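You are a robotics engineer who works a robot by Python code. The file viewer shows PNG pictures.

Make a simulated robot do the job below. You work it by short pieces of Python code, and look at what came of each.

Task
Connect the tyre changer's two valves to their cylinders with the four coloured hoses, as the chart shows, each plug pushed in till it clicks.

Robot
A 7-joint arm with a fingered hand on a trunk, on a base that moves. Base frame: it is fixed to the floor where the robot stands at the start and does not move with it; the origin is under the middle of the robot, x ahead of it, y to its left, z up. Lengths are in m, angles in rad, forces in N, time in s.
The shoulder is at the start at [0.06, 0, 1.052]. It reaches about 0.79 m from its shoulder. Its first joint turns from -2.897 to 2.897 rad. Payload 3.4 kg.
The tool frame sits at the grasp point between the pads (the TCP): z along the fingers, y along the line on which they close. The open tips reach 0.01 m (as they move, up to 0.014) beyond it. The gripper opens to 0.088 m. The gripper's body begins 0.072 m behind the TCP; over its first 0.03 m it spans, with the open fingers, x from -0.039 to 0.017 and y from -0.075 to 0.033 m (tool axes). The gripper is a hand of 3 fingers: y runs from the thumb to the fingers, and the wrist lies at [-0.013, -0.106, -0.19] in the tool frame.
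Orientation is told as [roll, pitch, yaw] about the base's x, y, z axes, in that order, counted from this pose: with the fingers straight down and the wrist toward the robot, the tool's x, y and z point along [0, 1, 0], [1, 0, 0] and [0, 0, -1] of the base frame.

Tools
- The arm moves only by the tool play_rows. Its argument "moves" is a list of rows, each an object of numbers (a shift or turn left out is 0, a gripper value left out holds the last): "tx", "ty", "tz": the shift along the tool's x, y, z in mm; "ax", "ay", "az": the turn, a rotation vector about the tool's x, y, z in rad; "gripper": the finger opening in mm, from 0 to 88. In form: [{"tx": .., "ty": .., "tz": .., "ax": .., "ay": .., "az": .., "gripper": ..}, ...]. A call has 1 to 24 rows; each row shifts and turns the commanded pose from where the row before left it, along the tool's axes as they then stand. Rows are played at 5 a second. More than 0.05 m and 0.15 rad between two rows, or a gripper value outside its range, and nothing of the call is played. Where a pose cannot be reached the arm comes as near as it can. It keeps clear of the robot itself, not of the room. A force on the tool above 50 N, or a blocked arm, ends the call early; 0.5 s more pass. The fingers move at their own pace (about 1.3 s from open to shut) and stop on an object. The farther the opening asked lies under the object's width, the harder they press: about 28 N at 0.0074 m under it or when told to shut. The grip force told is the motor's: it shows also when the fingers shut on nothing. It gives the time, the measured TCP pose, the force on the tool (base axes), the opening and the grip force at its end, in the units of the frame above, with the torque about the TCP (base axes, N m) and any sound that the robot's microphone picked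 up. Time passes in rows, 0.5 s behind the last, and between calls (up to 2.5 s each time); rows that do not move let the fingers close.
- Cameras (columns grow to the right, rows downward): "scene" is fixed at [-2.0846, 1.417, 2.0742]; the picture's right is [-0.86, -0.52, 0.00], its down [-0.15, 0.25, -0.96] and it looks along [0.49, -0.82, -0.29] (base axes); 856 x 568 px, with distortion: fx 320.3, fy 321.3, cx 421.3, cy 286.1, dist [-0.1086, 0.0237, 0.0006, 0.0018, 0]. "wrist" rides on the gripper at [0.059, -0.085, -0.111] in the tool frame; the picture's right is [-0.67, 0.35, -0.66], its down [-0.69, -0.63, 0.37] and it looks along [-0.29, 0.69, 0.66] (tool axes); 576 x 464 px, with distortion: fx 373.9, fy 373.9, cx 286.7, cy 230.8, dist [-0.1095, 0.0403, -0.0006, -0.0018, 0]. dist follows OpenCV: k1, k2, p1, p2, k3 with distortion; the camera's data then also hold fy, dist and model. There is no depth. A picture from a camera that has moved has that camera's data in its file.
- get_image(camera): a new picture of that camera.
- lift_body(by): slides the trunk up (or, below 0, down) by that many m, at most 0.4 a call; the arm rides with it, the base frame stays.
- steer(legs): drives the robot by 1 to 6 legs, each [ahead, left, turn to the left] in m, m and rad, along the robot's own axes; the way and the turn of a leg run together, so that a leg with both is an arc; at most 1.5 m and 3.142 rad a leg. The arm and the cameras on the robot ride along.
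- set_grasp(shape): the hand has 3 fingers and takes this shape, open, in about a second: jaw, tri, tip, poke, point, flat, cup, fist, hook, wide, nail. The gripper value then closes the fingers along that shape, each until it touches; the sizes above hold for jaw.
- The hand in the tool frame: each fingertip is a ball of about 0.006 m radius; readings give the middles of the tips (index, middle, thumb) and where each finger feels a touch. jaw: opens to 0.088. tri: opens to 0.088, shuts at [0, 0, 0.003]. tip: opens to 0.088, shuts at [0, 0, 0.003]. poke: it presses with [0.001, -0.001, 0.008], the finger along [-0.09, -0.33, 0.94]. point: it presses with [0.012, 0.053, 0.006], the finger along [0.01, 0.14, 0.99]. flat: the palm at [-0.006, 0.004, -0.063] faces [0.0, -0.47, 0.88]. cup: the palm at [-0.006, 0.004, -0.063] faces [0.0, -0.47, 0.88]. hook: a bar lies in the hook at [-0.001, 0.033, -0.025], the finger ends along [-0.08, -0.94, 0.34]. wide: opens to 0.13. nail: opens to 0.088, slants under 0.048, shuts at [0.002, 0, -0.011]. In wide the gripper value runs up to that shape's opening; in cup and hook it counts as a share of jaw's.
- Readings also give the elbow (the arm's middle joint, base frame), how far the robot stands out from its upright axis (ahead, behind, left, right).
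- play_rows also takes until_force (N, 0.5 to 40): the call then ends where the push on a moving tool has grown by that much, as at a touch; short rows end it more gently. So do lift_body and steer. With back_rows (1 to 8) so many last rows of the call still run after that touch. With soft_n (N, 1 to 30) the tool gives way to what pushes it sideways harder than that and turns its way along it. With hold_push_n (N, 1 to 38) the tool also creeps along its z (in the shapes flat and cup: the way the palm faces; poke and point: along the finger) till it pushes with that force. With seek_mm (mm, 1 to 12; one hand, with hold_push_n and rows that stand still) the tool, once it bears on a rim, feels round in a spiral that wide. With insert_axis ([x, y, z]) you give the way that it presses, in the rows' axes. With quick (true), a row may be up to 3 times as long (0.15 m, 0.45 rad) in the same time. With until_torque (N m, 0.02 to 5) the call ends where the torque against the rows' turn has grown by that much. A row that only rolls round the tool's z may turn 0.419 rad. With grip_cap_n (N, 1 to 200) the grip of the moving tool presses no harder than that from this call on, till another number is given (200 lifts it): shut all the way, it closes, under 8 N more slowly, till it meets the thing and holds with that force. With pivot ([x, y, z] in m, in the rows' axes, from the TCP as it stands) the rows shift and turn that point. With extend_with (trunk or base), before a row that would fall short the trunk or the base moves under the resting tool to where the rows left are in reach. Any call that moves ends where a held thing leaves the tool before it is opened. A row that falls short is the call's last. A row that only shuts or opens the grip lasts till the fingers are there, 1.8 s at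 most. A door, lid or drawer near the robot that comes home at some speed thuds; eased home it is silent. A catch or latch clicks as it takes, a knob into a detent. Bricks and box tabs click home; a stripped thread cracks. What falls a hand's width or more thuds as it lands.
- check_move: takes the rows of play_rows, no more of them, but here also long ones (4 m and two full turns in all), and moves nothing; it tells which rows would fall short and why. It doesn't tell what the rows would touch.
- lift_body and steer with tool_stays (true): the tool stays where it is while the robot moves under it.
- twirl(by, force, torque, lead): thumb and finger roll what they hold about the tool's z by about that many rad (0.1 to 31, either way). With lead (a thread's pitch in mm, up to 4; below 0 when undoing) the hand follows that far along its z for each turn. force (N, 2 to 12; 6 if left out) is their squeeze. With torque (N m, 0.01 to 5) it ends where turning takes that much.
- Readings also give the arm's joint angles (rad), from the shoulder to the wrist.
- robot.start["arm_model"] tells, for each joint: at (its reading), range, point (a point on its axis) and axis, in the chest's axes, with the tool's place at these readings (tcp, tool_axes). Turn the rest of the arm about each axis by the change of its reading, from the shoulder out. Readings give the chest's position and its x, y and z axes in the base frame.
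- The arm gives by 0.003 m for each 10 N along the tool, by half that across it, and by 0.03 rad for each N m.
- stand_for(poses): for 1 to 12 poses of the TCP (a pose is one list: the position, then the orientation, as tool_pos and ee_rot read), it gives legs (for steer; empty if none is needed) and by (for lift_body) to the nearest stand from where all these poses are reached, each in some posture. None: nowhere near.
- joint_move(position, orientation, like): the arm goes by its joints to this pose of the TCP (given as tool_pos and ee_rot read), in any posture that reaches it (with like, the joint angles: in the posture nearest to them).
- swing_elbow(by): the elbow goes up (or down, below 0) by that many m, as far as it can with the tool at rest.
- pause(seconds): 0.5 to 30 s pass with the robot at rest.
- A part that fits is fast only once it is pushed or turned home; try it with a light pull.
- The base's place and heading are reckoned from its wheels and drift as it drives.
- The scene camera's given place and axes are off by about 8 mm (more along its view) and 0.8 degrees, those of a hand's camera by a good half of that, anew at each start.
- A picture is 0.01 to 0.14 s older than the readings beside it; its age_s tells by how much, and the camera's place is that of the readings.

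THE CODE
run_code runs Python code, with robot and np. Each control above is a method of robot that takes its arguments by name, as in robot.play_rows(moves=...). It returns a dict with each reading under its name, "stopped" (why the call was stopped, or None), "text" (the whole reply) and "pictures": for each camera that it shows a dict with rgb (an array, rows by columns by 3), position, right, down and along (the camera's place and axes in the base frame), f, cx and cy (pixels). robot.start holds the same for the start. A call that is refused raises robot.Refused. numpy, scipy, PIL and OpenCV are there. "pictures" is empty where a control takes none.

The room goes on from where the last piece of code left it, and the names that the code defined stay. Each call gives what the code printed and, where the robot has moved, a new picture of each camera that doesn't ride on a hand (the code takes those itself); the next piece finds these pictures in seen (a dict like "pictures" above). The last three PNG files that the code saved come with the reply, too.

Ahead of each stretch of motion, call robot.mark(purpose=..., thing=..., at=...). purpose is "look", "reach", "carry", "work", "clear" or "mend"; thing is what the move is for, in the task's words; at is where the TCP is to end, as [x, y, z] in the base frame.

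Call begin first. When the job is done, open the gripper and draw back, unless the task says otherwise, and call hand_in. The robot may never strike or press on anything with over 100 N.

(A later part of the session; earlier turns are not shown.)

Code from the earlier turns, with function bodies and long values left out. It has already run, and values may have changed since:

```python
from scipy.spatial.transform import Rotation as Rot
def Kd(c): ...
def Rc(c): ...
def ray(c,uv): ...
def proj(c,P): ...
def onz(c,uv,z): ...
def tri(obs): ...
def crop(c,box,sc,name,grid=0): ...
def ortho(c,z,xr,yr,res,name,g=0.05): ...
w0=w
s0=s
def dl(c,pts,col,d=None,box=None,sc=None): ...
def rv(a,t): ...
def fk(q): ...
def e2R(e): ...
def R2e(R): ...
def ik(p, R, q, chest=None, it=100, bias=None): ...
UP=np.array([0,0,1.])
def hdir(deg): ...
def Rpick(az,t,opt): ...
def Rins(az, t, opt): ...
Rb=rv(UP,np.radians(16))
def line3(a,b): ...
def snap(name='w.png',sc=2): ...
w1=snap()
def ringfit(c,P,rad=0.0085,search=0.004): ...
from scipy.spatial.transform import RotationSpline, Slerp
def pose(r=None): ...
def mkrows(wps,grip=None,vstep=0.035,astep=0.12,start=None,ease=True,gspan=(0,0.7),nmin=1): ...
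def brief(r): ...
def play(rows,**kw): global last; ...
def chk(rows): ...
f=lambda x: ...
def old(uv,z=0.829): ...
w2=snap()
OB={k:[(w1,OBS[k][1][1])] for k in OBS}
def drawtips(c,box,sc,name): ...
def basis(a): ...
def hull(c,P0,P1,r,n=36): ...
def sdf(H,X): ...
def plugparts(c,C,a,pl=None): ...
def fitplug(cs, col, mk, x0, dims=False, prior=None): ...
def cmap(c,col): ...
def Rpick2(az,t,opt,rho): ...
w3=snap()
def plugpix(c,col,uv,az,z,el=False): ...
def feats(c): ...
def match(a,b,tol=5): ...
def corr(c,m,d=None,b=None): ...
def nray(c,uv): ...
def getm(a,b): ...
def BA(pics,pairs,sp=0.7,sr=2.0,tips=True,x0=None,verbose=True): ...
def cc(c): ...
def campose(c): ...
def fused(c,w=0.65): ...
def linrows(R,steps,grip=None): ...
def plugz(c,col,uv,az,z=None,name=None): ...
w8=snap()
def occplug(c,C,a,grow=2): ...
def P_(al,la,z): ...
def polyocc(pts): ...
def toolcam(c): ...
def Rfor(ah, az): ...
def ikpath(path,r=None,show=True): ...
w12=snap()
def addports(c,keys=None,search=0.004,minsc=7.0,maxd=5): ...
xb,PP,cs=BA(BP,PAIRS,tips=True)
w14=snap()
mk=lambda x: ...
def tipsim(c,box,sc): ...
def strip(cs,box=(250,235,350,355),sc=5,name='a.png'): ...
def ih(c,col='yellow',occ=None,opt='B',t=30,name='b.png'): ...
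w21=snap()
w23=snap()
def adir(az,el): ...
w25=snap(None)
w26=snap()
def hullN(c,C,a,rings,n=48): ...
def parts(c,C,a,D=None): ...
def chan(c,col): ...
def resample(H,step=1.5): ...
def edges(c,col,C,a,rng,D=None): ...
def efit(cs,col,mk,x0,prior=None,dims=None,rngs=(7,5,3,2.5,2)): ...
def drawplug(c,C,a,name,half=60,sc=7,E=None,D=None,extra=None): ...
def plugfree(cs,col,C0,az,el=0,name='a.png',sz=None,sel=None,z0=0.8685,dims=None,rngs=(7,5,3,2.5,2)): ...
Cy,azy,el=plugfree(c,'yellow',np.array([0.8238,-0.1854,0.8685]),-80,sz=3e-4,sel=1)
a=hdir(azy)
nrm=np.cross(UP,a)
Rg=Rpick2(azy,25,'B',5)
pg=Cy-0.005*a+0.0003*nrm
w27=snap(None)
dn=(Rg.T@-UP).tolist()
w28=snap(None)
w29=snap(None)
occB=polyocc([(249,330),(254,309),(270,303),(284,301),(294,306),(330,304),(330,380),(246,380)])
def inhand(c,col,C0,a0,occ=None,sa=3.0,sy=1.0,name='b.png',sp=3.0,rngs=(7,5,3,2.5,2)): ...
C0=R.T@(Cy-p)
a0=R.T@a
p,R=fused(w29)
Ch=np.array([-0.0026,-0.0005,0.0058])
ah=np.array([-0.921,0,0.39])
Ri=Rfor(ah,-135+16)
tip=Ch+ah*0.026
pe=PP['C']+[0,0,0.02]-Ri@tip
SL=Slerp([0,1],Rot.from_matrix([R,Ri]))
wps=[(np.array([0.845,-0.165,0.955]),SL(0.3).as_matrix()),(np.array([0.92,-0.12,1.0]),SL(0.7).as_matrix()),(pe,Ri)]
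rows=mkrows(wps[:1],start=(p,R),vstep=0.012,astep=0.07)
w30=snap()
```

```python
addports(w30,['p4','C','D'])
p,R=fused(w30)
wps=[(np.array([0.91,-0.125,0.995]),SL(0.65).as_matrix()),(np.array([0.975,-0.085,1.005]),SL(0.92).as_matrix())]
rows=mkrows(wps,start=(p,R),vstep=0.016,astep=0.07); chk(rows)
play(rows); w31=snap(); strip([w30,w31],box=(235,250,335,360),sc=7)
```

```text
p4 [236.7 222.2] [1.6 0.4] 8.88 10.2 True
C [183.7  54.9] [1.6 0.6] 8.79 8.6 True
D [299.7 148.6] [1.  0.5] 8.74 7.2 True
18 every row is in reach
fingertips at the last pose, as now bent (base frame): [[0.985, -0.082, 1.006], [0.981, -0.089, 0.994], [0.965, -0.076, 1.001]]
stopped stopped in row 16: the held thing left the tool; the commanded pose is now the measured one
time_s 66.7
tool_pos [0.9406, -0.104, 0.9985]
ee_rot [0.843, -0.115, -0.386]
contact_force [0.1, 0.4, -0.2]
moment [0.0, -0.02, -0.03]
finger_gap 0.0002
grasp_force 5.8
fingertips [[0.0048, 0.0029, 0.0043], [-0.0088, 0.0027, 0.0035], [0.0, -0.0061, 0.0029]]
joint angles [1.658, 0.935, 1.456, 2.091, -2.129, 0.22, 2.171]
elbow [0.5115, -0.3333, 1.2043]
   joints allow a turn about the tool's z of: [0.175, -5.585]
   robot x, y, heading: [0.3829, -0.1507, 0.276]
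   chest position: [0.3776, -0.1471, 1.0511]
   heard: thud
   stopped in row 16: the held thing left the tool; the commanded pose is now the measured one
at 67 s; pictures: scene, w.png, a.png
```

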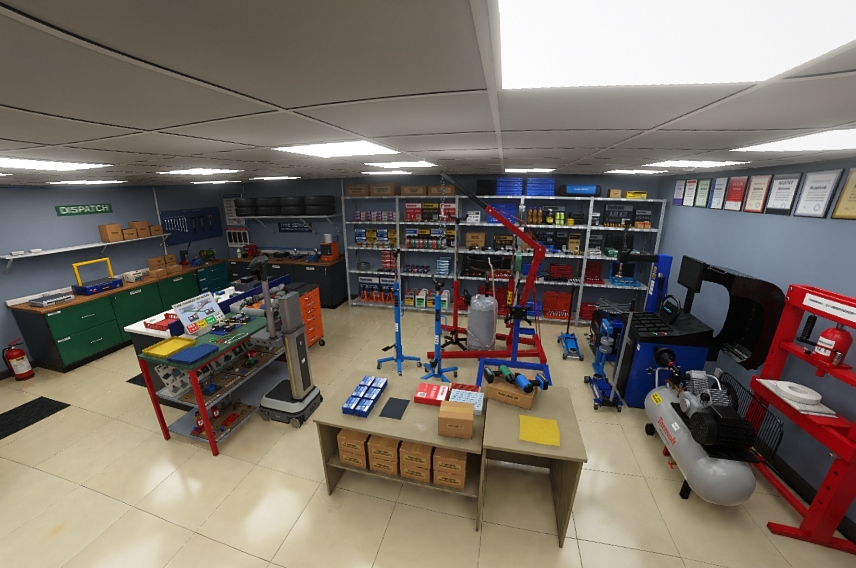

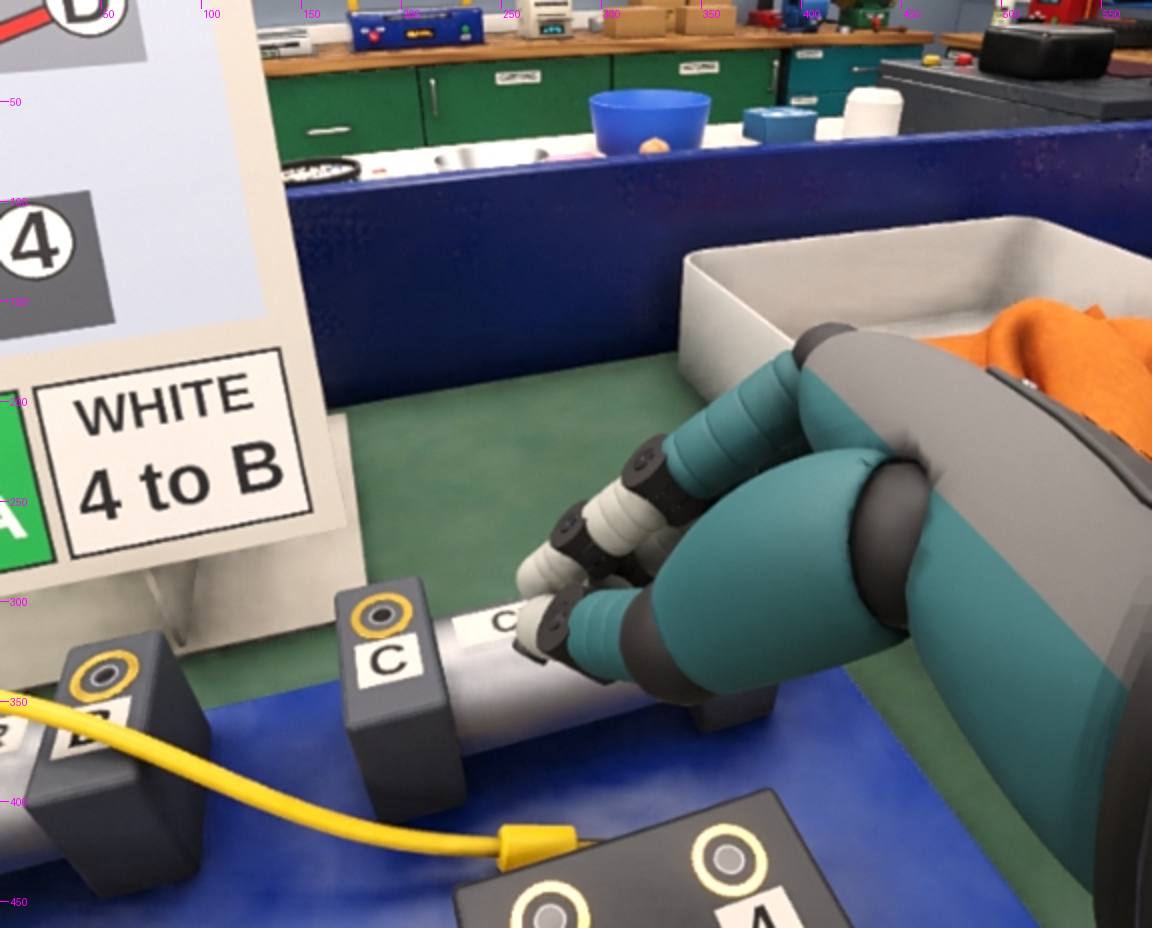

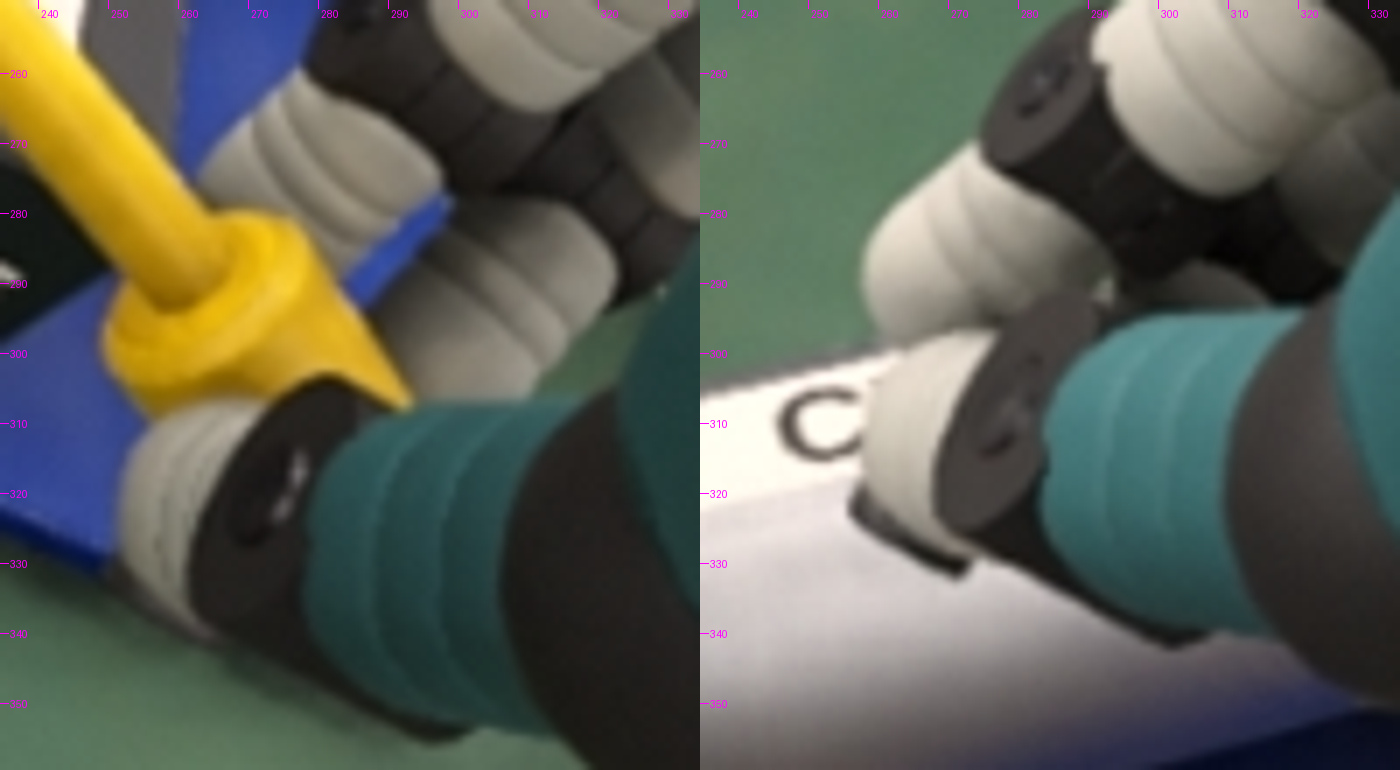

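```python
w32=snap(); addports(w32,['B','C','p4'],maxd=8)
crop(seen['scene'],(205,290,285,350),14,'a.png',10)
```

```text
B [ 50.9 337.1] [ 0.2 -1.8] 8.9 11.0 True
C [190.1 307.1] [ 0.1 -1.4] 8.87 10.8 True
p4 [364.2 430.9] [-0.2 -0.5] 9.29 6.7 False
at 68 s; pictures: w.png, a.png
```

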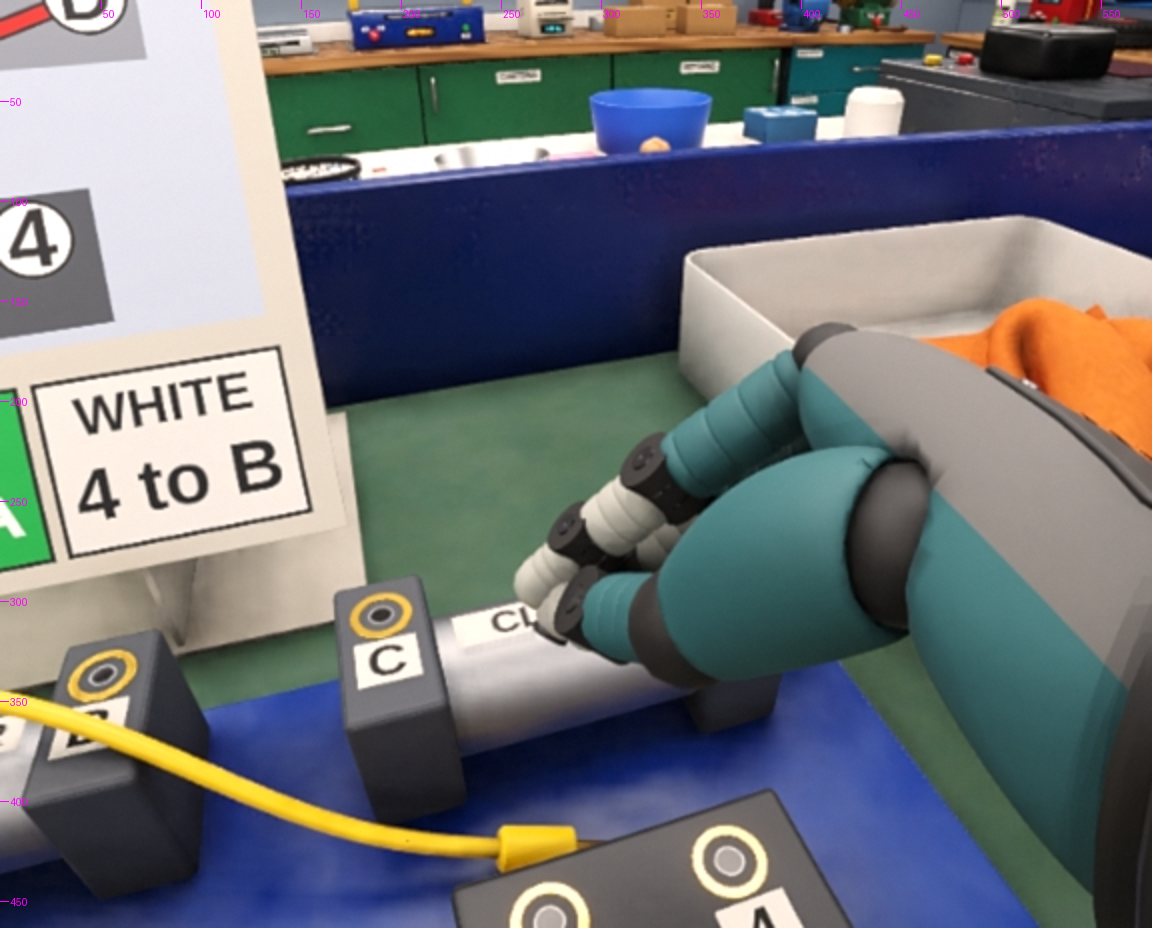

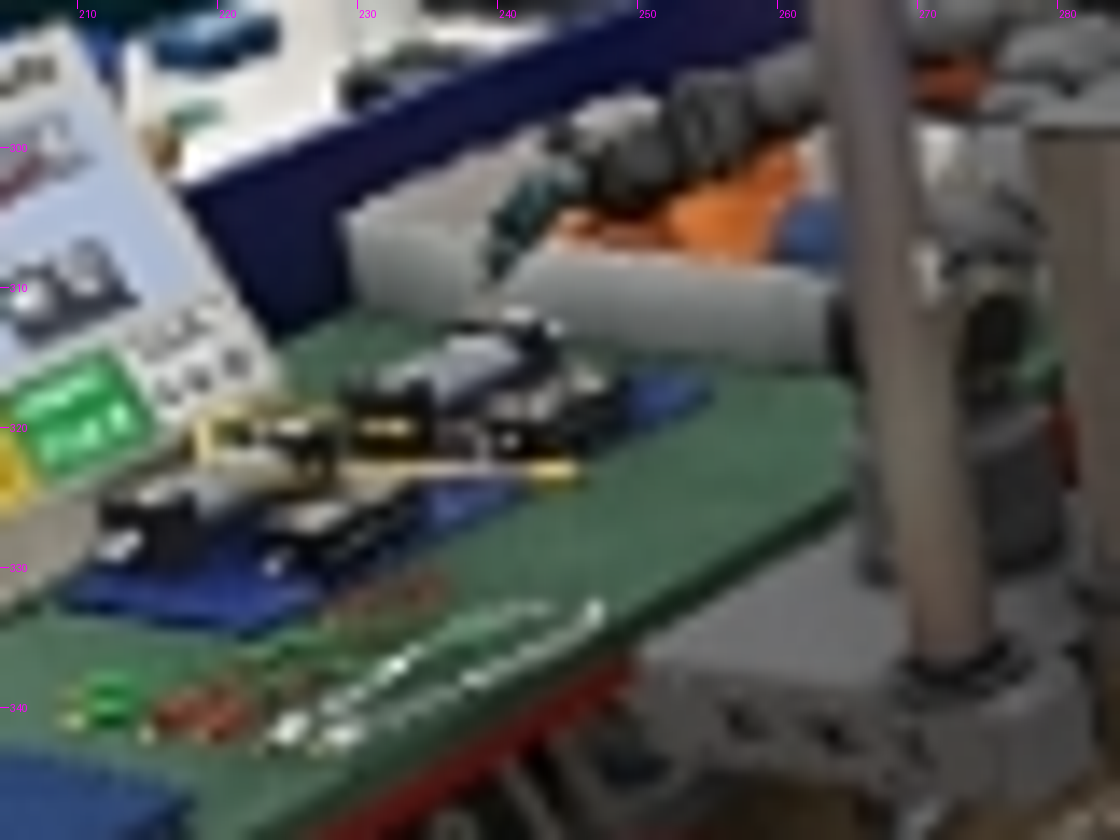

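```python
OB['p4']=[o for o in OB['p4'] if o[0] is not w32]+[(w32,np.array([364.2,430.3]))]
addports(w14,['p3','p4']); addports(w23,['p3','p4'])
TIPOBS=[]
def tipobs(c,us):
    p,R=campose(c)
    for t,u in zip(c['r']['fingertips'],us):
        if u is not None: TIPOBS.append((c,p+R@np.array(t),np.array(u,float)))
tipobs(w2,[(286,258.5),(306,279),None]); tipobs(w3,[(286,260),(306,280),None]); tipobs(w8,[(285,263.5),(305,283.5),None]); tipobs(w26,[(283,265.5),(304,285.5),None]); tipobs(w14,[(309.5,260),None,(282,329)])
BP=[w0,w1,w2,w3,w8,w12,w14,w21,w25,w30,w32]; PAIRS=[(w1,w2),(w2,w3),(w0,w1),(w0,w2),(w3,w8),(w2,w12),(w8,w12),(w0,w12),(w14,w8),(w14,w25),(w21,w12),(w30,w12),(w21,w32),(w30,w32),(w0,w32)]
import time; t0=time.time()
xb,PP,cs=BA(BP,PAIRS,tips=True,x0=xb); print(time.time()-t0)
MNT=xb[:6].copy()
c=cc(w32); c['occ']=polyocc([(226,447),(300,418),(386,392),(430,464),(226,464)])
Cf,azf,elf=plugfree(c,'yellow',onz(c,(268,424),0.88),-80,sel=10); print(Rb.T@Cf)
```

```text
p3 [318.4  59.1] [ 0.8 -1.7] 8.89 9.1 True
p4 [338.5 145.8] [ 0.6 -1.7] 8.82 8.8 True
p3 [295.7  63. ] [0.2 0.8] 8.77 9.1 True
p4 [335.7 143.5] [-0.   0.2] 8.74 8.3 True
mount [-2.1 -0.4 -5.6  3.2  5.2 -2.4] +- [0.4 0.4 1.3 1.4 1.5 1.9] base [  6.2   0.8 -12.7] err 0.2 0.2
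[[ 0.   0.   0.2 -2.6 -0.7 -0. ]
 [-0.1 -0.6  0.  -0.7  0.6 -0.8]
 [ 0.1 -0.3  0.4 -1.3 -0.1  0.4]
 [-0.4  0.6 -0.1  0.4  0.1  0.1]
 [ 0.6  0.   0.4  1.5 -0.2  0.6]
 [ 0.4 -0.1  0.1  3.3 -0.9  0.5]
 [ 0.4 -0.8 -0.5  0.9  0.4 -0. ]
 [ 0.3  0.2  0.2  0.4  0.8  1.7]
 [-0.6  0.4 -0.5 -1.1 -0.3 -2.6]
 [-0.1  0.6 -0.1 -0.1 -0.1  0.5]
 [-0.5 -0.  -0.2 -1.9  0.  -0.7]]
p1 [0.8627 0.0931 0.9056] [ 0.855  -0.1483  0.9056]
p2 [0.8766 0.0435 0.9058] [ 0.8546 -0.1998  0.9058]
p3 [ 0.9173 -0.0985  0.9057] [ 0.8546 -0.3475  0.9057]
p4 [ 0.9311 -0.1482  0.9058] [ 0.8542 -0.3991  0.9058]
A [0.9516 0.1587 0.9276] [ 0.9585 -0.1097  0.9276]
B [0.9845 0.044  0.9274] [ 0.9585 -0.2291  0.9274]
C [ 1.009  -0.0422  0.9276] [ 0.9582 -0.3187  0.9276]
D [ 1.0416 -0.1573  0.9276] [ 0.9579 -0.4383  0.9276]
yf [ 0.8325 -0.2127  0.8709] [ 0.7416 -0.434   0.8709]
yn [ 0.791  -0.218   0.8697] [ 0.7003 -0.4276  0.8697]
plateFR [ 0.9131 -0.249   0.8691] [ 0.809  -0.4911  0.8691]
8.157962560653687
plug [ 0.9546 -0.0922  0.8738] az -95.2 el 3.9 err 0.251 []
[ 0.89218164 -0.35170919  0.87378942]
at 68 s; pictures: a.png
```

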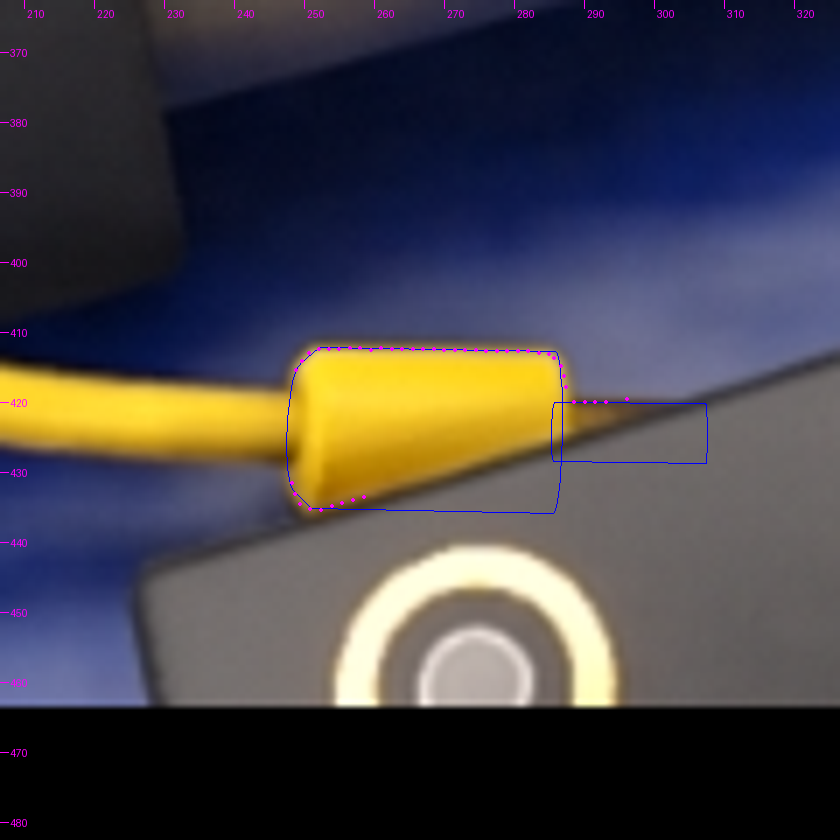

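```python
known=[(np.array([0.8325,-0.2127,0.869]),(257,319.5)),(np.array([0.791,-0.218,0.869]),(259.7,320)),(onz(cs[0],(119.5,94.5),0.869),(221.3,334.5)),(onz(cs[0],(161.5,36),0.869),(209,332)),(onz(cs[0],(137,230),0.865),(247.3,333.6))]
dd=np.array([np.array(u)-proj(s0,P) for P,u in known]); print(dd.round(1)); SOFF=dd.mean(0)
for z in (0.869,0.88,0.9): P=onz(s0,np.array([244.3,323])-SOFF,z); print(P.round(3),(Rb.T@P).round(3))
for nm,uv in (('g1',(31,36)),('g2',(63,42)),('r1',(17,60)),('r2',(-2,78))): P=onz(cs[0],uv,0.8685); print(nm,P.round(3),(Rb.T@P).round(3))
P=onz(cs[0],(150,265),0.8615); print('edge',Rb.T@P)
```

```text
[[-0.4  3.1]
 [-0.5  2.9]
 [-1.7  3.8]
 [ 0.1  3.7]
 [ 0.6  4.7]]
[ 0.872 -0.096  0.869] [ 0.812 -0.333  0.869]
[ 0.845 -0.083  0.88 ] [ 0.79  -0.312  0.88 ]
[ 0.796 -0.058  0.9  ] [ 0.749 -0.275  0.9  ]
g1 [0.754 0.29  0.868] [0.805 0.071 0.868]
g2 [0.787 0.268 0.868] [0.831 0.041 0.868]
r1 [0.71  0.268 0.868] [0.756 0.062 0.868]
r2 [0.672 0.256 0.868] [0.716 0.061 0.868]
edge [ 0.59181557 -0.196031    0.8615    ]
at 68 s; pictures: none, as the robot has not moved
```

```python
p,R=fused(w32)
Rg=Rpick2(-105,12,'B',3)
pe=np.array([0.83,-0.10,0.965])
rows=mkrows([((p+pe)/2+[0,0,0.02],Slerp([0,1],Rot.from_matrix([R,Rg]))(0.5).as_matrix()),(pe,Rg)],start=(p,R),grip=26,gspan=(0,1),astep=0.13); chk(rows); ikpath(mkrows.path[1::2])
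robot.mark(purpose='mend',thing='yellow hose plug',at=[0.84,-0.09,0.875])
play(rows); w33=snap()
```

```text
11 every row is in reach
fingertips at the last pose, as now bent (base frame): [[0.832, -0.097, 0.961], [0.828, -0.11, 0.964], [0.829, -0.102, 0.964]]
[ 1.68  0.79  1.5   2.12 -1.81  0.26  1.89] 0.0 0.0 elbow [ 0.5  -0.31  1.23] wrist [ 0.77 -0.18  1.13]
[ 1.72  0.47  1.53  2.15 -1.32  0.25  1.53] 0.0 0.0 elbow [ 0.49 -0.25  1.28] wrist [ 0.75 -0.16  1.15]
[ 1.79  0.4   1.69  2.17 -1.21  0.45  1.39] 0.0 0.0 elbow [ 0.48 -0.23  1.29] wrist [ 0.74 -0.12  1.17]
[ 1.74  0.36  1.74  2.19 -1.24  0.65  1.38] 0.0 0.0 elbow [ 0.48 -0.21  1.3 ] wrist [ 0.74 -0.09  1.17]
[ 1.59  0.21  1.64  2.22 -1.2   0.72  1.36] 0.0 0.0 elbow [ 0.48 -0.17  1.31] wrist [ 0.73 -0.05  1.15]
stopped None
time_s 70.8
tool_pos [0.8296, -0.1001, 0.9648]
ee_rot [-0.211, -0.045, -0.262]
contact_force [0.0, -0.7, 1.0]
moment [-0.01, -0.01, -0.01]
finger_gap 0.0252
grasp_force 0.1
fingertips [[0.0053, 0.0187, 0.0028], [-0.0092, 0.019, 0.0031], [-0.0002, -0.0203, 0.003]]
joint angles [1.482, 0.281, 1.585, 2.224, -1.272, 0.829, 1.398]
elbow [0.4959, -0.1846, 1.3008]
   joints allow a turn about the tool's z of: [2.967, -3.84]
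   robot x, y, heading: [0.3829, -0.1507, 0.276]
   chest position: [0.3779, -0.1468, 1.0515]
at 71 s; pictures: scene, w.png
```

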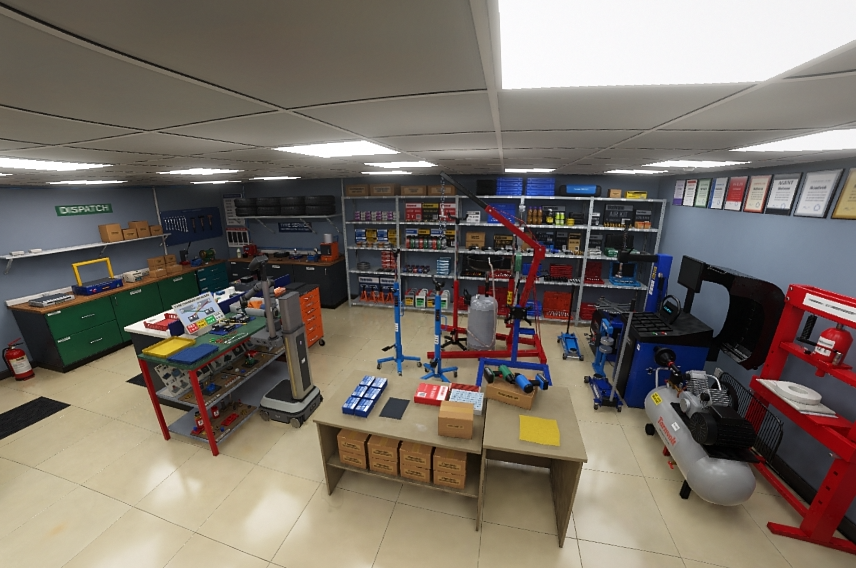

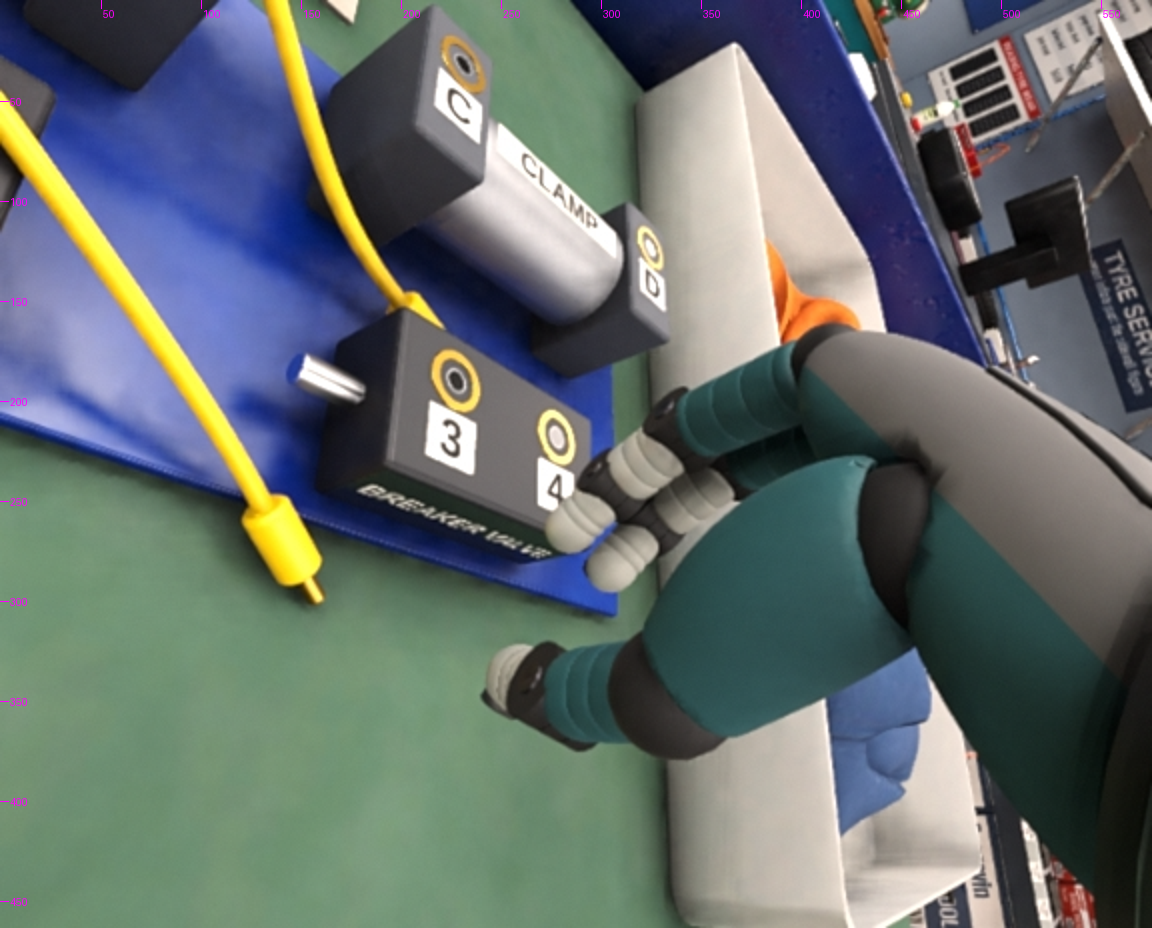

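```python
c=cc(w33); addports(w33,['p3','p4','C','D'])
Cn,azn,eln=plugfree(c,'yellow',onz(c,(141,270),0.872),-125,el=-12,sel=15); print(Rb.T@Cn, Cn+adir(azn,eln)*0.026)
for el in (0,-10,-20,-30): plugfree(c,'yellow',Cn,azn,el=el,sel=0.2,name=None)
```

```text
p3 [227.9 189.9] [-0.3 -0.2] 8.79 11.1 True
p4 [277.8 218.2] [-0.7 -0.6] 8.67 8.6 True
C [231.4  31.8] [-0.3  0.7] 8.75 9.2 True
D [324.8 123.8] [-0.5 -0.1] 8.54 7.8 True
plug [ 0.8562 -0.0826  0.8723] az -103.1 el -23.2 err 0.244 []
[ 0.80023531 -0.31539916  0.87226094] [ 0.85075351 -0.10589008  0.86203759]
plug [ 0.8575 -0.0843  0.8693] az -119.9 el -0.0 err 0.365 []
plug [ 0.8579 -0.0842  0.8688] az -113.1 el -10.0 err 0.328 []
plug [ 0.8573 -0.0835  0.8702] az -105.5 el -20.0 err 0.292 []
plug [ 0.8544 -0.0812  0.8757] az -97.2 el -30.0 err 0.303 []
at 71 s; pictures: a.png
```

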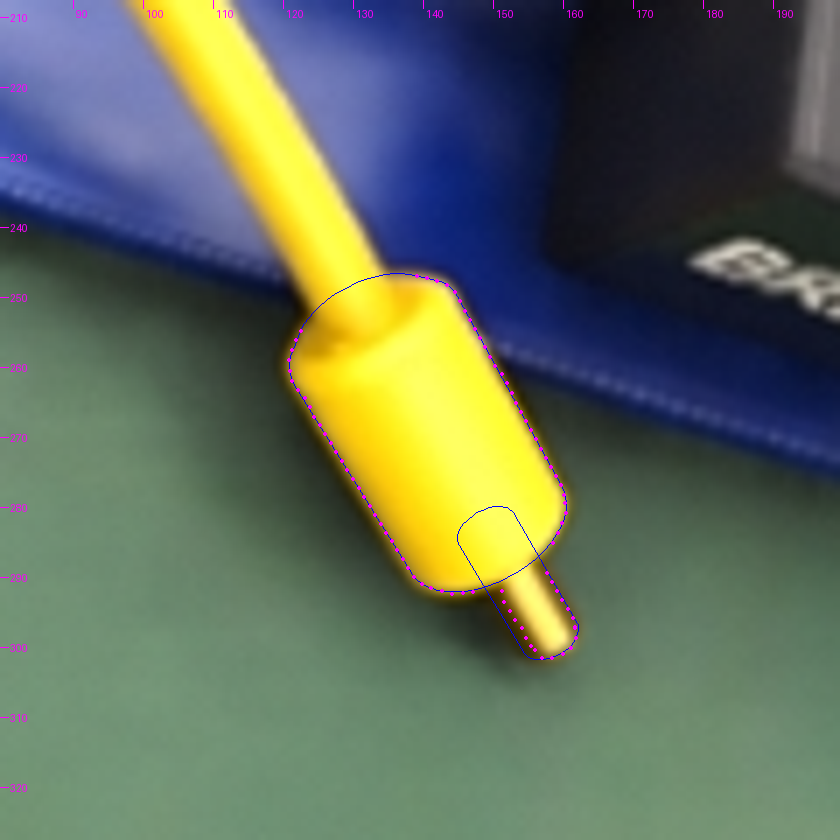

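```python
def B_(P): return (Rb.T@np.array(P)).round(4)
c=cc(w33)
for nm,uv in (('V2 BL',(202,153)),('V2 FL',(192,233)),('V2 BR',(295,211)),('V1 BR',(27,47))): print(nm,B_(onz(c,uv,0.9055)))
for nm,uv in (('C FL',(207,62)),('C FR',(241,90)),('C BL',(216,2)),('D FR',(334,170))): print(nm,B_(onz(c,uv,0.9273)))
P,e=tri([(cc(w33),(151,185)),(cc(w30),(79,165)),(cc(w12),(149,164))]); print('spool2',B_(P),e)
P,e=tri([(cs[0],(163.5,92.5)),(cc(w21),(0,0))]) 
print('spool1',B_(onz(cs[0],(163,92.5),P[2]*0+0.887)),'rodA',B_(onz(cs[1],(32,129),0.898)))
for nm,uv in (('V1 BL',(22,205)),('V1 BR',(96,269)),('V1 FR',(59,306))): print(nm,B_(onz(cs[1],uv,0.9055)))
for nm,uv in (('A BL',(79,123.5)),('A BR',(98,141)),('B BL',(158,199.5)),('B BR',(176,216))): print(nm,B_(onz(cs[1],uv,0.9273)))
P,e=tri([(cc(w33),(368,22)),(cc(w30),(357,91)),(cc(w12),(410,112))]); print('tray corner',B_(P),e)
print('tray base',B_(onz(cc(w33),(338,455),0.8615)),B_(onz(cc(w33),(321,110),0.8615)))
print('chart low corner',B_(tri([(cs[1],(227.8,230.5)),(cs[2],(270.5,81))])[0]))
print('plate edge',B_(onz(c,(100,245),0.869)),B_(onz(c,(0,210),0.869)))
```

```text
V2 BL [ 0.8698 -0.3238  0.9055]
V2 FL [ 0.8164 -0.3232  0.9055]
V2 BR [ 0.8694 -0.4206  0.9055]
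V1 BR [ 0.8692 -0.2233  0.9055]
C FL [ 0.9139 -0.3024  0.9273]
C FR [ 0.9144 -0.3318  0.9273]
C BL [ 0.9716 -0.3028  0.9273]
D FR [ 0.9144 -0.4492  0.9273]
spool2 [ 0.844  -0.3037  0.8882] [array([-0.3,  0. ]), array([0.4, 1.5]), array([ 0. , -1.2])]
spool1 [ 0.8457 -0.1048  0.887 ] rodA [ 0.9468 -0.0657  0.898 ]
V1 BL [ 0.8708 -0.1271  0.9055]
V1 BR [ 0.8704 -0.2218  0.9055]
V1 FR [ 0.8184 -0.221   0.9055]
A BL [ 0.975  -0.096   0.9273]
A BR [ 0.9758 -0.1231  0.9273]
B BL [ 0.9747 -0.2162  0.9273]
B BR [ 0.9753 -0.2447  0.9273]
tray corner [ 1.2017 -0.5445  0.946 ] [array([-0.1,  0.1]), array([-0.1, -0.2]), array([0.2, 0.1])]
tray base [ 0.6794 -0.548   0.8615] [ 1.0877 -0.5462  0.8615]
chart low corner [ 1.0244 -0.3093  0.9174]
plate edge [ 0.8077 -0.2909  0.869 ] [ 0.809  -0.2417  0.869 ]
at 71 s; pictures: none, as the robot has not moved
```

```python
an=adir(-106,-20); Cn=np.array([0.8568,-0.0832,0.872])
Rg=Rpick2(-106,25,'B',0)
ph=Cn-0.055*an; print(B_(ph), proj(cc(w33),ph),proj(cc(w33),Cn-0.1*an))
yv=Rg[:,1]
Gj=np.array([-0.001,0,0.003])
p0_=ph-Rg@Gj-0.006*yv
wps=[(p0_+[0,0,0.03],Rg),(p0_,Rg)]
rows=mkrows(wps,start=fused(w33),vstep=0.016); chk(rows)
play(rows,until_force=4); w34=snap()
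```

```text
[ 0.8281 -0.2723  0.8908] [ 95.10182441 185.46217074] [46.50554406 95.96349575]
10 every row is in reach
fingertips at the last pose, as now bent (base frame): [[0.884, -0.031, 0.888], [0.88, -0.043, 0.894], [0.845, -0.025, 0.89]]
stopped None
time_s 76.3
tool_pos [0.866, -0.0284, 0.892]
ee_rot [-0.435, 0.0, -0.279]
contact_force [0.2, 0.0, 0.4]
moment [0.01, 0.0, 0.02]
finger_gap 0.0252
grasp_force 0.1
fingertips [[0.0053, 0.0187, 0.0028], [-0.0092, 0.019, 0.0031], [-0.0002, -0.0203, 0.003]]
joint angles [0.543, 0.747, 0.96, 1.861, -1.52, 1.292, 1.529]
elbow [0.6291, -0.1539, 1.2295]
   joints allow a turn about the tool's z of: [1.571, -2.793]
   robot x, y, heading: [0.3829, -0.1507, 0.276]
   chest position: [0.3782, -0.1466, 1.0515]
at 76 s; pictures: scene, w.png
```

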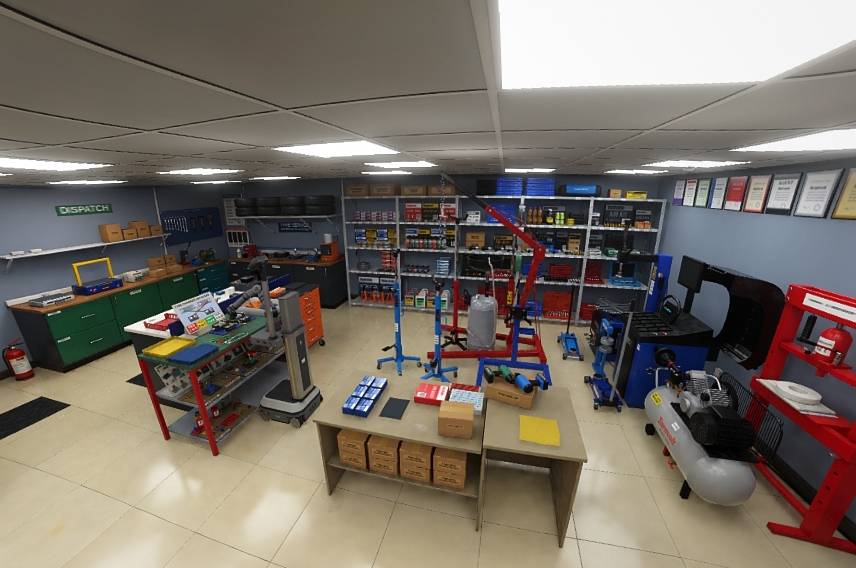

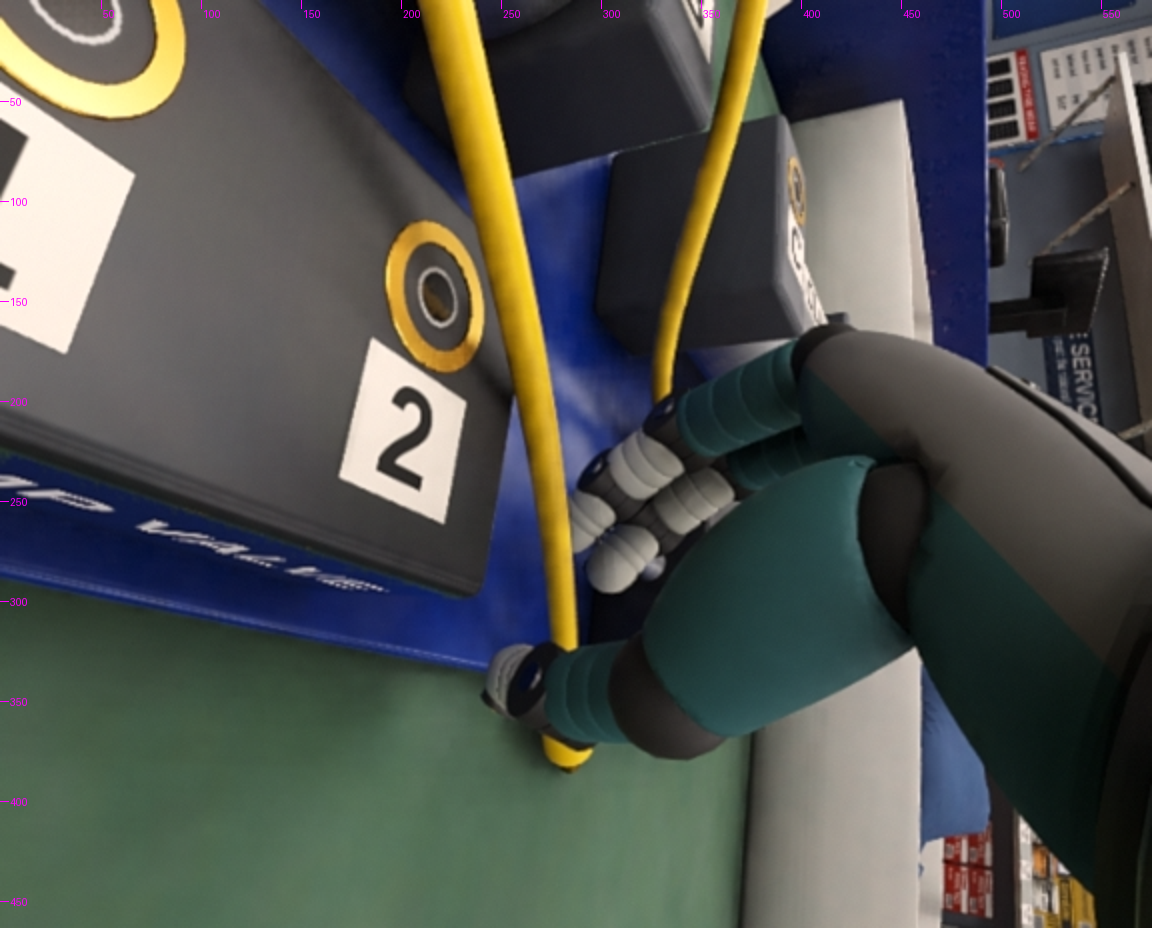

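```python
addports(w34,['p2'],maxd=10)
p,R=fused(w34)
wps=[(p-0.028*yv+0.008*an,Rg),(p-0.024*yv+0.012*an+[0,0,0.03],Rg)]
rows=mkrows(wps[:1],start=(p,R),vstep=0.007)+mkrows(wps[1:],start=wps[0],vstep=0.015)
play(rows); w35=snap()
```

```text
p2 [219.  148.1] [-3.6 -4.7] 8.81 11.3 True
stopped None
time_s 79.1
tool_pos [0.8384, -0.0328, 0.9179]
ee_rot [-0.44, 0.001, -0.284]
contact_force [-0.2, 0.4, -0.1]
moment [0.0, -0.03, 0.0]
finger_gap 0.0252
grasp_force 0.0
fingertips [[0.0053, 0.0187, 0.0028], [-0.0092, 0.019, 0.0031], [-0.0002, -0.0203, 0.003]]
joint angles [0.627, 0.623, 1.054, 1.967, -1.433, 1.3, 1.525]
elbow [0.6014, -0.1609, 1.2536]
   joints allow a turn about the tool's z of: [1.745, -2.793]
   robot x, y, heading: [0.3829, -0.1507, 0.276]
   chest position: [0.3781, -0.1466, 1.0512]
at 79 s; pictures: scene, w.png
```

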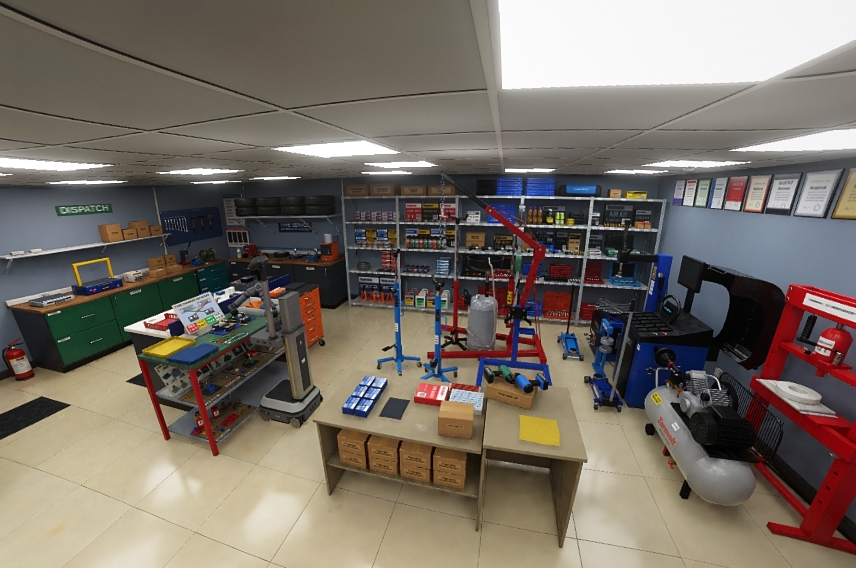

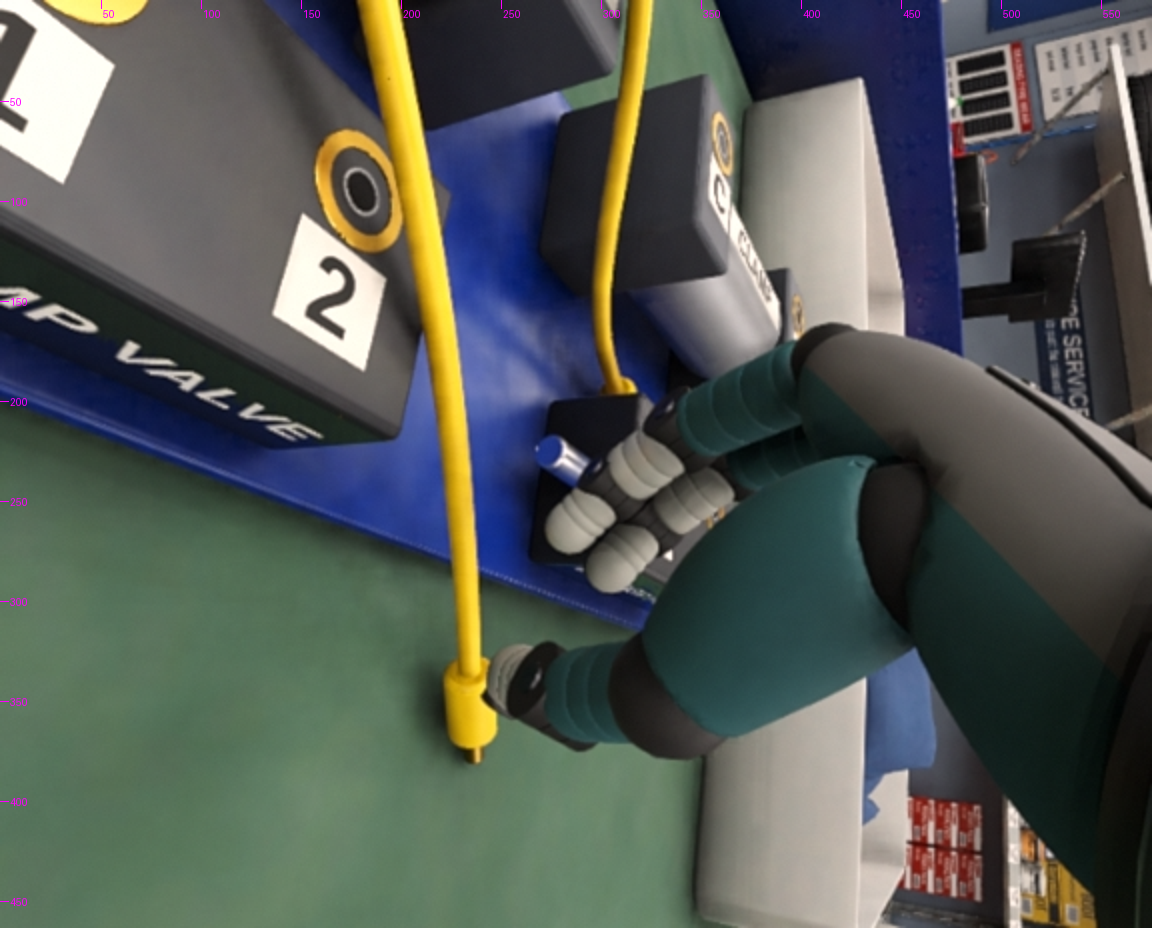

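```python
addports(w35,['p2'],maxd=10)
thumbJ=polyocc([(238,348),(243,324),(256,317),(275,316),(330,310),(330,385),(290,380),(262,366)])
c=cc(w35); c['occ']=thumbJ
def plugtip(cs,col,C0,az,el,name='a.png',zt=0.8639):
    cs=cs if isinstance(cs,list) else [cs]
    mk=lambda x:[(C0+x[:3]*1e-3,adir(x[3],x[4]))]*len(cs)
    def pr(x): C,a=mk(x)[0]; return np.array([((C+a*0.026)[2]-zt)/4e-4,(x[4]-el)/8])
    x,e=efit(cs,col,mk,[0,0,0,az,el],prior=pr); C,a=mk(x)[0]
    if name: drawplug(cs[-1],C,a,name,E=efit.E[-1])
    print('plug',C.round(4),B_(C),'az',x[3].round(1),'el',x[4].round(1),'err',round(e,3)); return C,x[3],x[4]
Cn,azn,eln=plugtip(c,'yellow',onz(c,(235,351),0.8725),-115,-19)
# the hose on the valve's edge
for uv in ((219,165),(226,215),(230,265)):
    v=ray(c,uv); n_=np.cross(hdir(azn),UP); t=((Cn-c['position'])@n_)/(v@n_); P=c['position']+t*v; print(B_(P),np.degrees(np.arctan2(P[2]-Cn[2],np.linalg.norm((P-Cn)[:2]))))
print(B_(onz(c,(218,165),0.9085)))
```

```text
p2 [180.9  95.3] [-5.2 -6.6] 8.82 11.4 True
plug [ 0.8275 -0.073   0.8732] [ 0.7753 -0.2983  0.8732] az -114.7 el -21.2 err 0.239
[ 0.8414 -0.2215  0.9066] 18.22221953703363
[ 0.8277 -0.2374  0.9011] 19.11755768315409
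[ 0.8116 -0.2561  0.8928] 19.406596221783214
[ 0.8398 -0.2189  0.9085]
at 79 s; pictures: a.png
```

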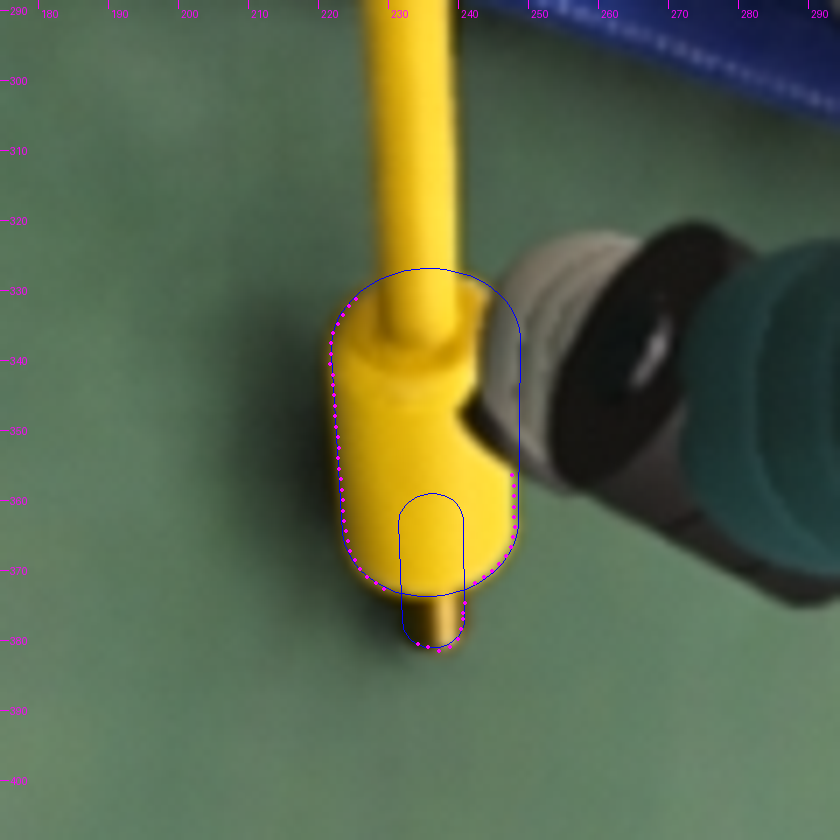

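```python
BP+= [w33,w34,w35]; PAIRS+=[(w33,w30),(w34,w35),(w33,w35)]
xb,PP,cs=BA(BP,PAIRS,tips=True,x0=xb); MNT=xb[:6].copy()
c=cc(w35); c['occ']=thumbJ
Cn,azn,eln=plugtip(c,'yellow',Cn,azn,-19.5,name=None)
def Rgrasp(a,t,opt,rho=0):
    az=np.degrees(np.arctan2(a[1],a[0])); el=np.degrees(np.arcsin(a[2]))
    R=Rpick(az,t+el,opt)
    for sg in (1,-1):
        Rn=rv(a,sg*np.radians(rho))@R
        if Rn[2,1]*rho>=0: return Rn
X0=np.array([-0.001,0,0.003])
an=adir(azn,eln); Rg=Rgrasp(an,45,'B'); pg=Cn-0.0035*an-Rg@X0; print(pg,Rg.T@an)
st=fused(w35,0.8)
rows=mkrows([(pg+[0,0,0.025],Rg),(pg+[0,0,0.008],Rg)],start=st,vstep=0.014); chk(rows)
robot.mark(purpose='reach',thing='yellow hose plug',at=pg.tolist())
play(rows); w36=snap(); c=cc(w36); c['occ']=thumbJ; drawplug(c,Cn,an,'a.png')
```

```text
mount [-2.  -0.4 -4.5  3.4  5.  -2.6] +- [0.4 0.4 1.  1.4 1.3 1.5] base [  5.8   1.1 -12.8] err 0.27 0.2
[[ 0.   0.   0.3 -2.5 -1.  -0. ]
 [-0.  -0.6  0.2 -0.7  0.2 -0.8]
 [ 0.1 -0.1  0.4 -1.2 -0.2  0.3]
 [-0.4  0.8 -0.7  0.6  0.5 -0.1]
 [ 0.5  0.1  0.2  1.6  0.3  0.3]
 [ 0.4 -0.2  0.1  3.  -0.9  0.4]
 [ 0.4 -0.8 -0.8  1.   0.9 -0. ]
 [ 0.4  0.1  0.2  0.2  0.8  1.6]
 [-0.7  0.5 -0.7 -1.1  0.1 -2.6]
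 [-0.   0.8 -0.1 -0.5 -0.1  0.4]
 [-0.2 -0.1 -0.2 -2.1  0.1 -0.7]
 [-0.3  0.6  0.5  0.8 -0.1  0.3]
 [ 0.1 -0.1  0.   0.1 -0.   0.3]
 [-0.3 -1.   0.5 -0.9 -0.8  0.3]]
p1 [0.8639 0.0932 0.9046] [ 0.8562 -0.1485  0.9046]
p2 [0.8781 0.0438 0.9045] [ 0.8561 -0.1999  0.9045]
p3 [ 0.9185 -0.0987  0.9047] [ 0.8558 -0.348   0.9047]
p4 [ 0.9326 -0.1485  0.9047] [ 0.8556 -0.3998  0.9047]
A [0.9529 0.159  0.9266] [ 0.9598 -0.1098  0.9266]
B [0.9859 0.0441 0.9265] [ 0.9599 -0.2294  0.9265]
C [ 1.0103 -0.0423  0.9267] [ 0.9594 -0.3192  0.9267]
D [ 1.0431 -0.1576  0.9266] [ 0.9593 -0.439   0.9266]
yf [ 0.8337 -0.2132  0.8698] [ 0.7427 -0.4347  0.8698]
yn [ 0.7921 -0.2185  0.8686] [ 0.7012 -0.4283  0.8686]
plateFR [ 0.9145 -0.2495  0.868 ] [ 0.8103 -0.4919  0.868 ]
plug [ 0.8279 -0.0731  0.8733] [ 0.7756 -0.2984  0.8733] az -114.5 el -21.4 err 0.26
[ 0.83008811 -0.06818653  0.87692573] [-7.07106781e-01  3.69700157e-19  7.07106781e-01]
7 every row is in reach
fingertips at the last pose, as now bent (base frame): [[0.848, -0.074, 0.881], [0.842, -0.086, 0.887], [0.81, -0.062, 0.883]]
stopped None
time_s 80.8
tool_pos [0.829, -0.0695, 0.8854]
ee_rot [-0.411, 0.004, -0.427]
contact_force [-1.1, 0.3, -0.1]
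moment [-0.02, -0.04, 0.0]
finger_gap 0.0252
grasp_force 0.0
fingertips [[0.0053, 0.0187, 0.0028], [-0.0092, 0.019, 0.0031], [-0.0002, -0.0203, 0.003]]
joint angles [0.672, 0.653, 0.993, 2.03, -1.457, 1.274, 1.676]
elbow [0.6052, -0.1729, 1.2505]
   joints allow a turn about the tool's z of: [2.094, -3.316]
   robot x, y, heading: [0.3829, -0.1507, 0.276]
   chest position: [0.3782, -0.1467, 1.0513]
at 81 s; pictures: scene, w.png, a.png
```

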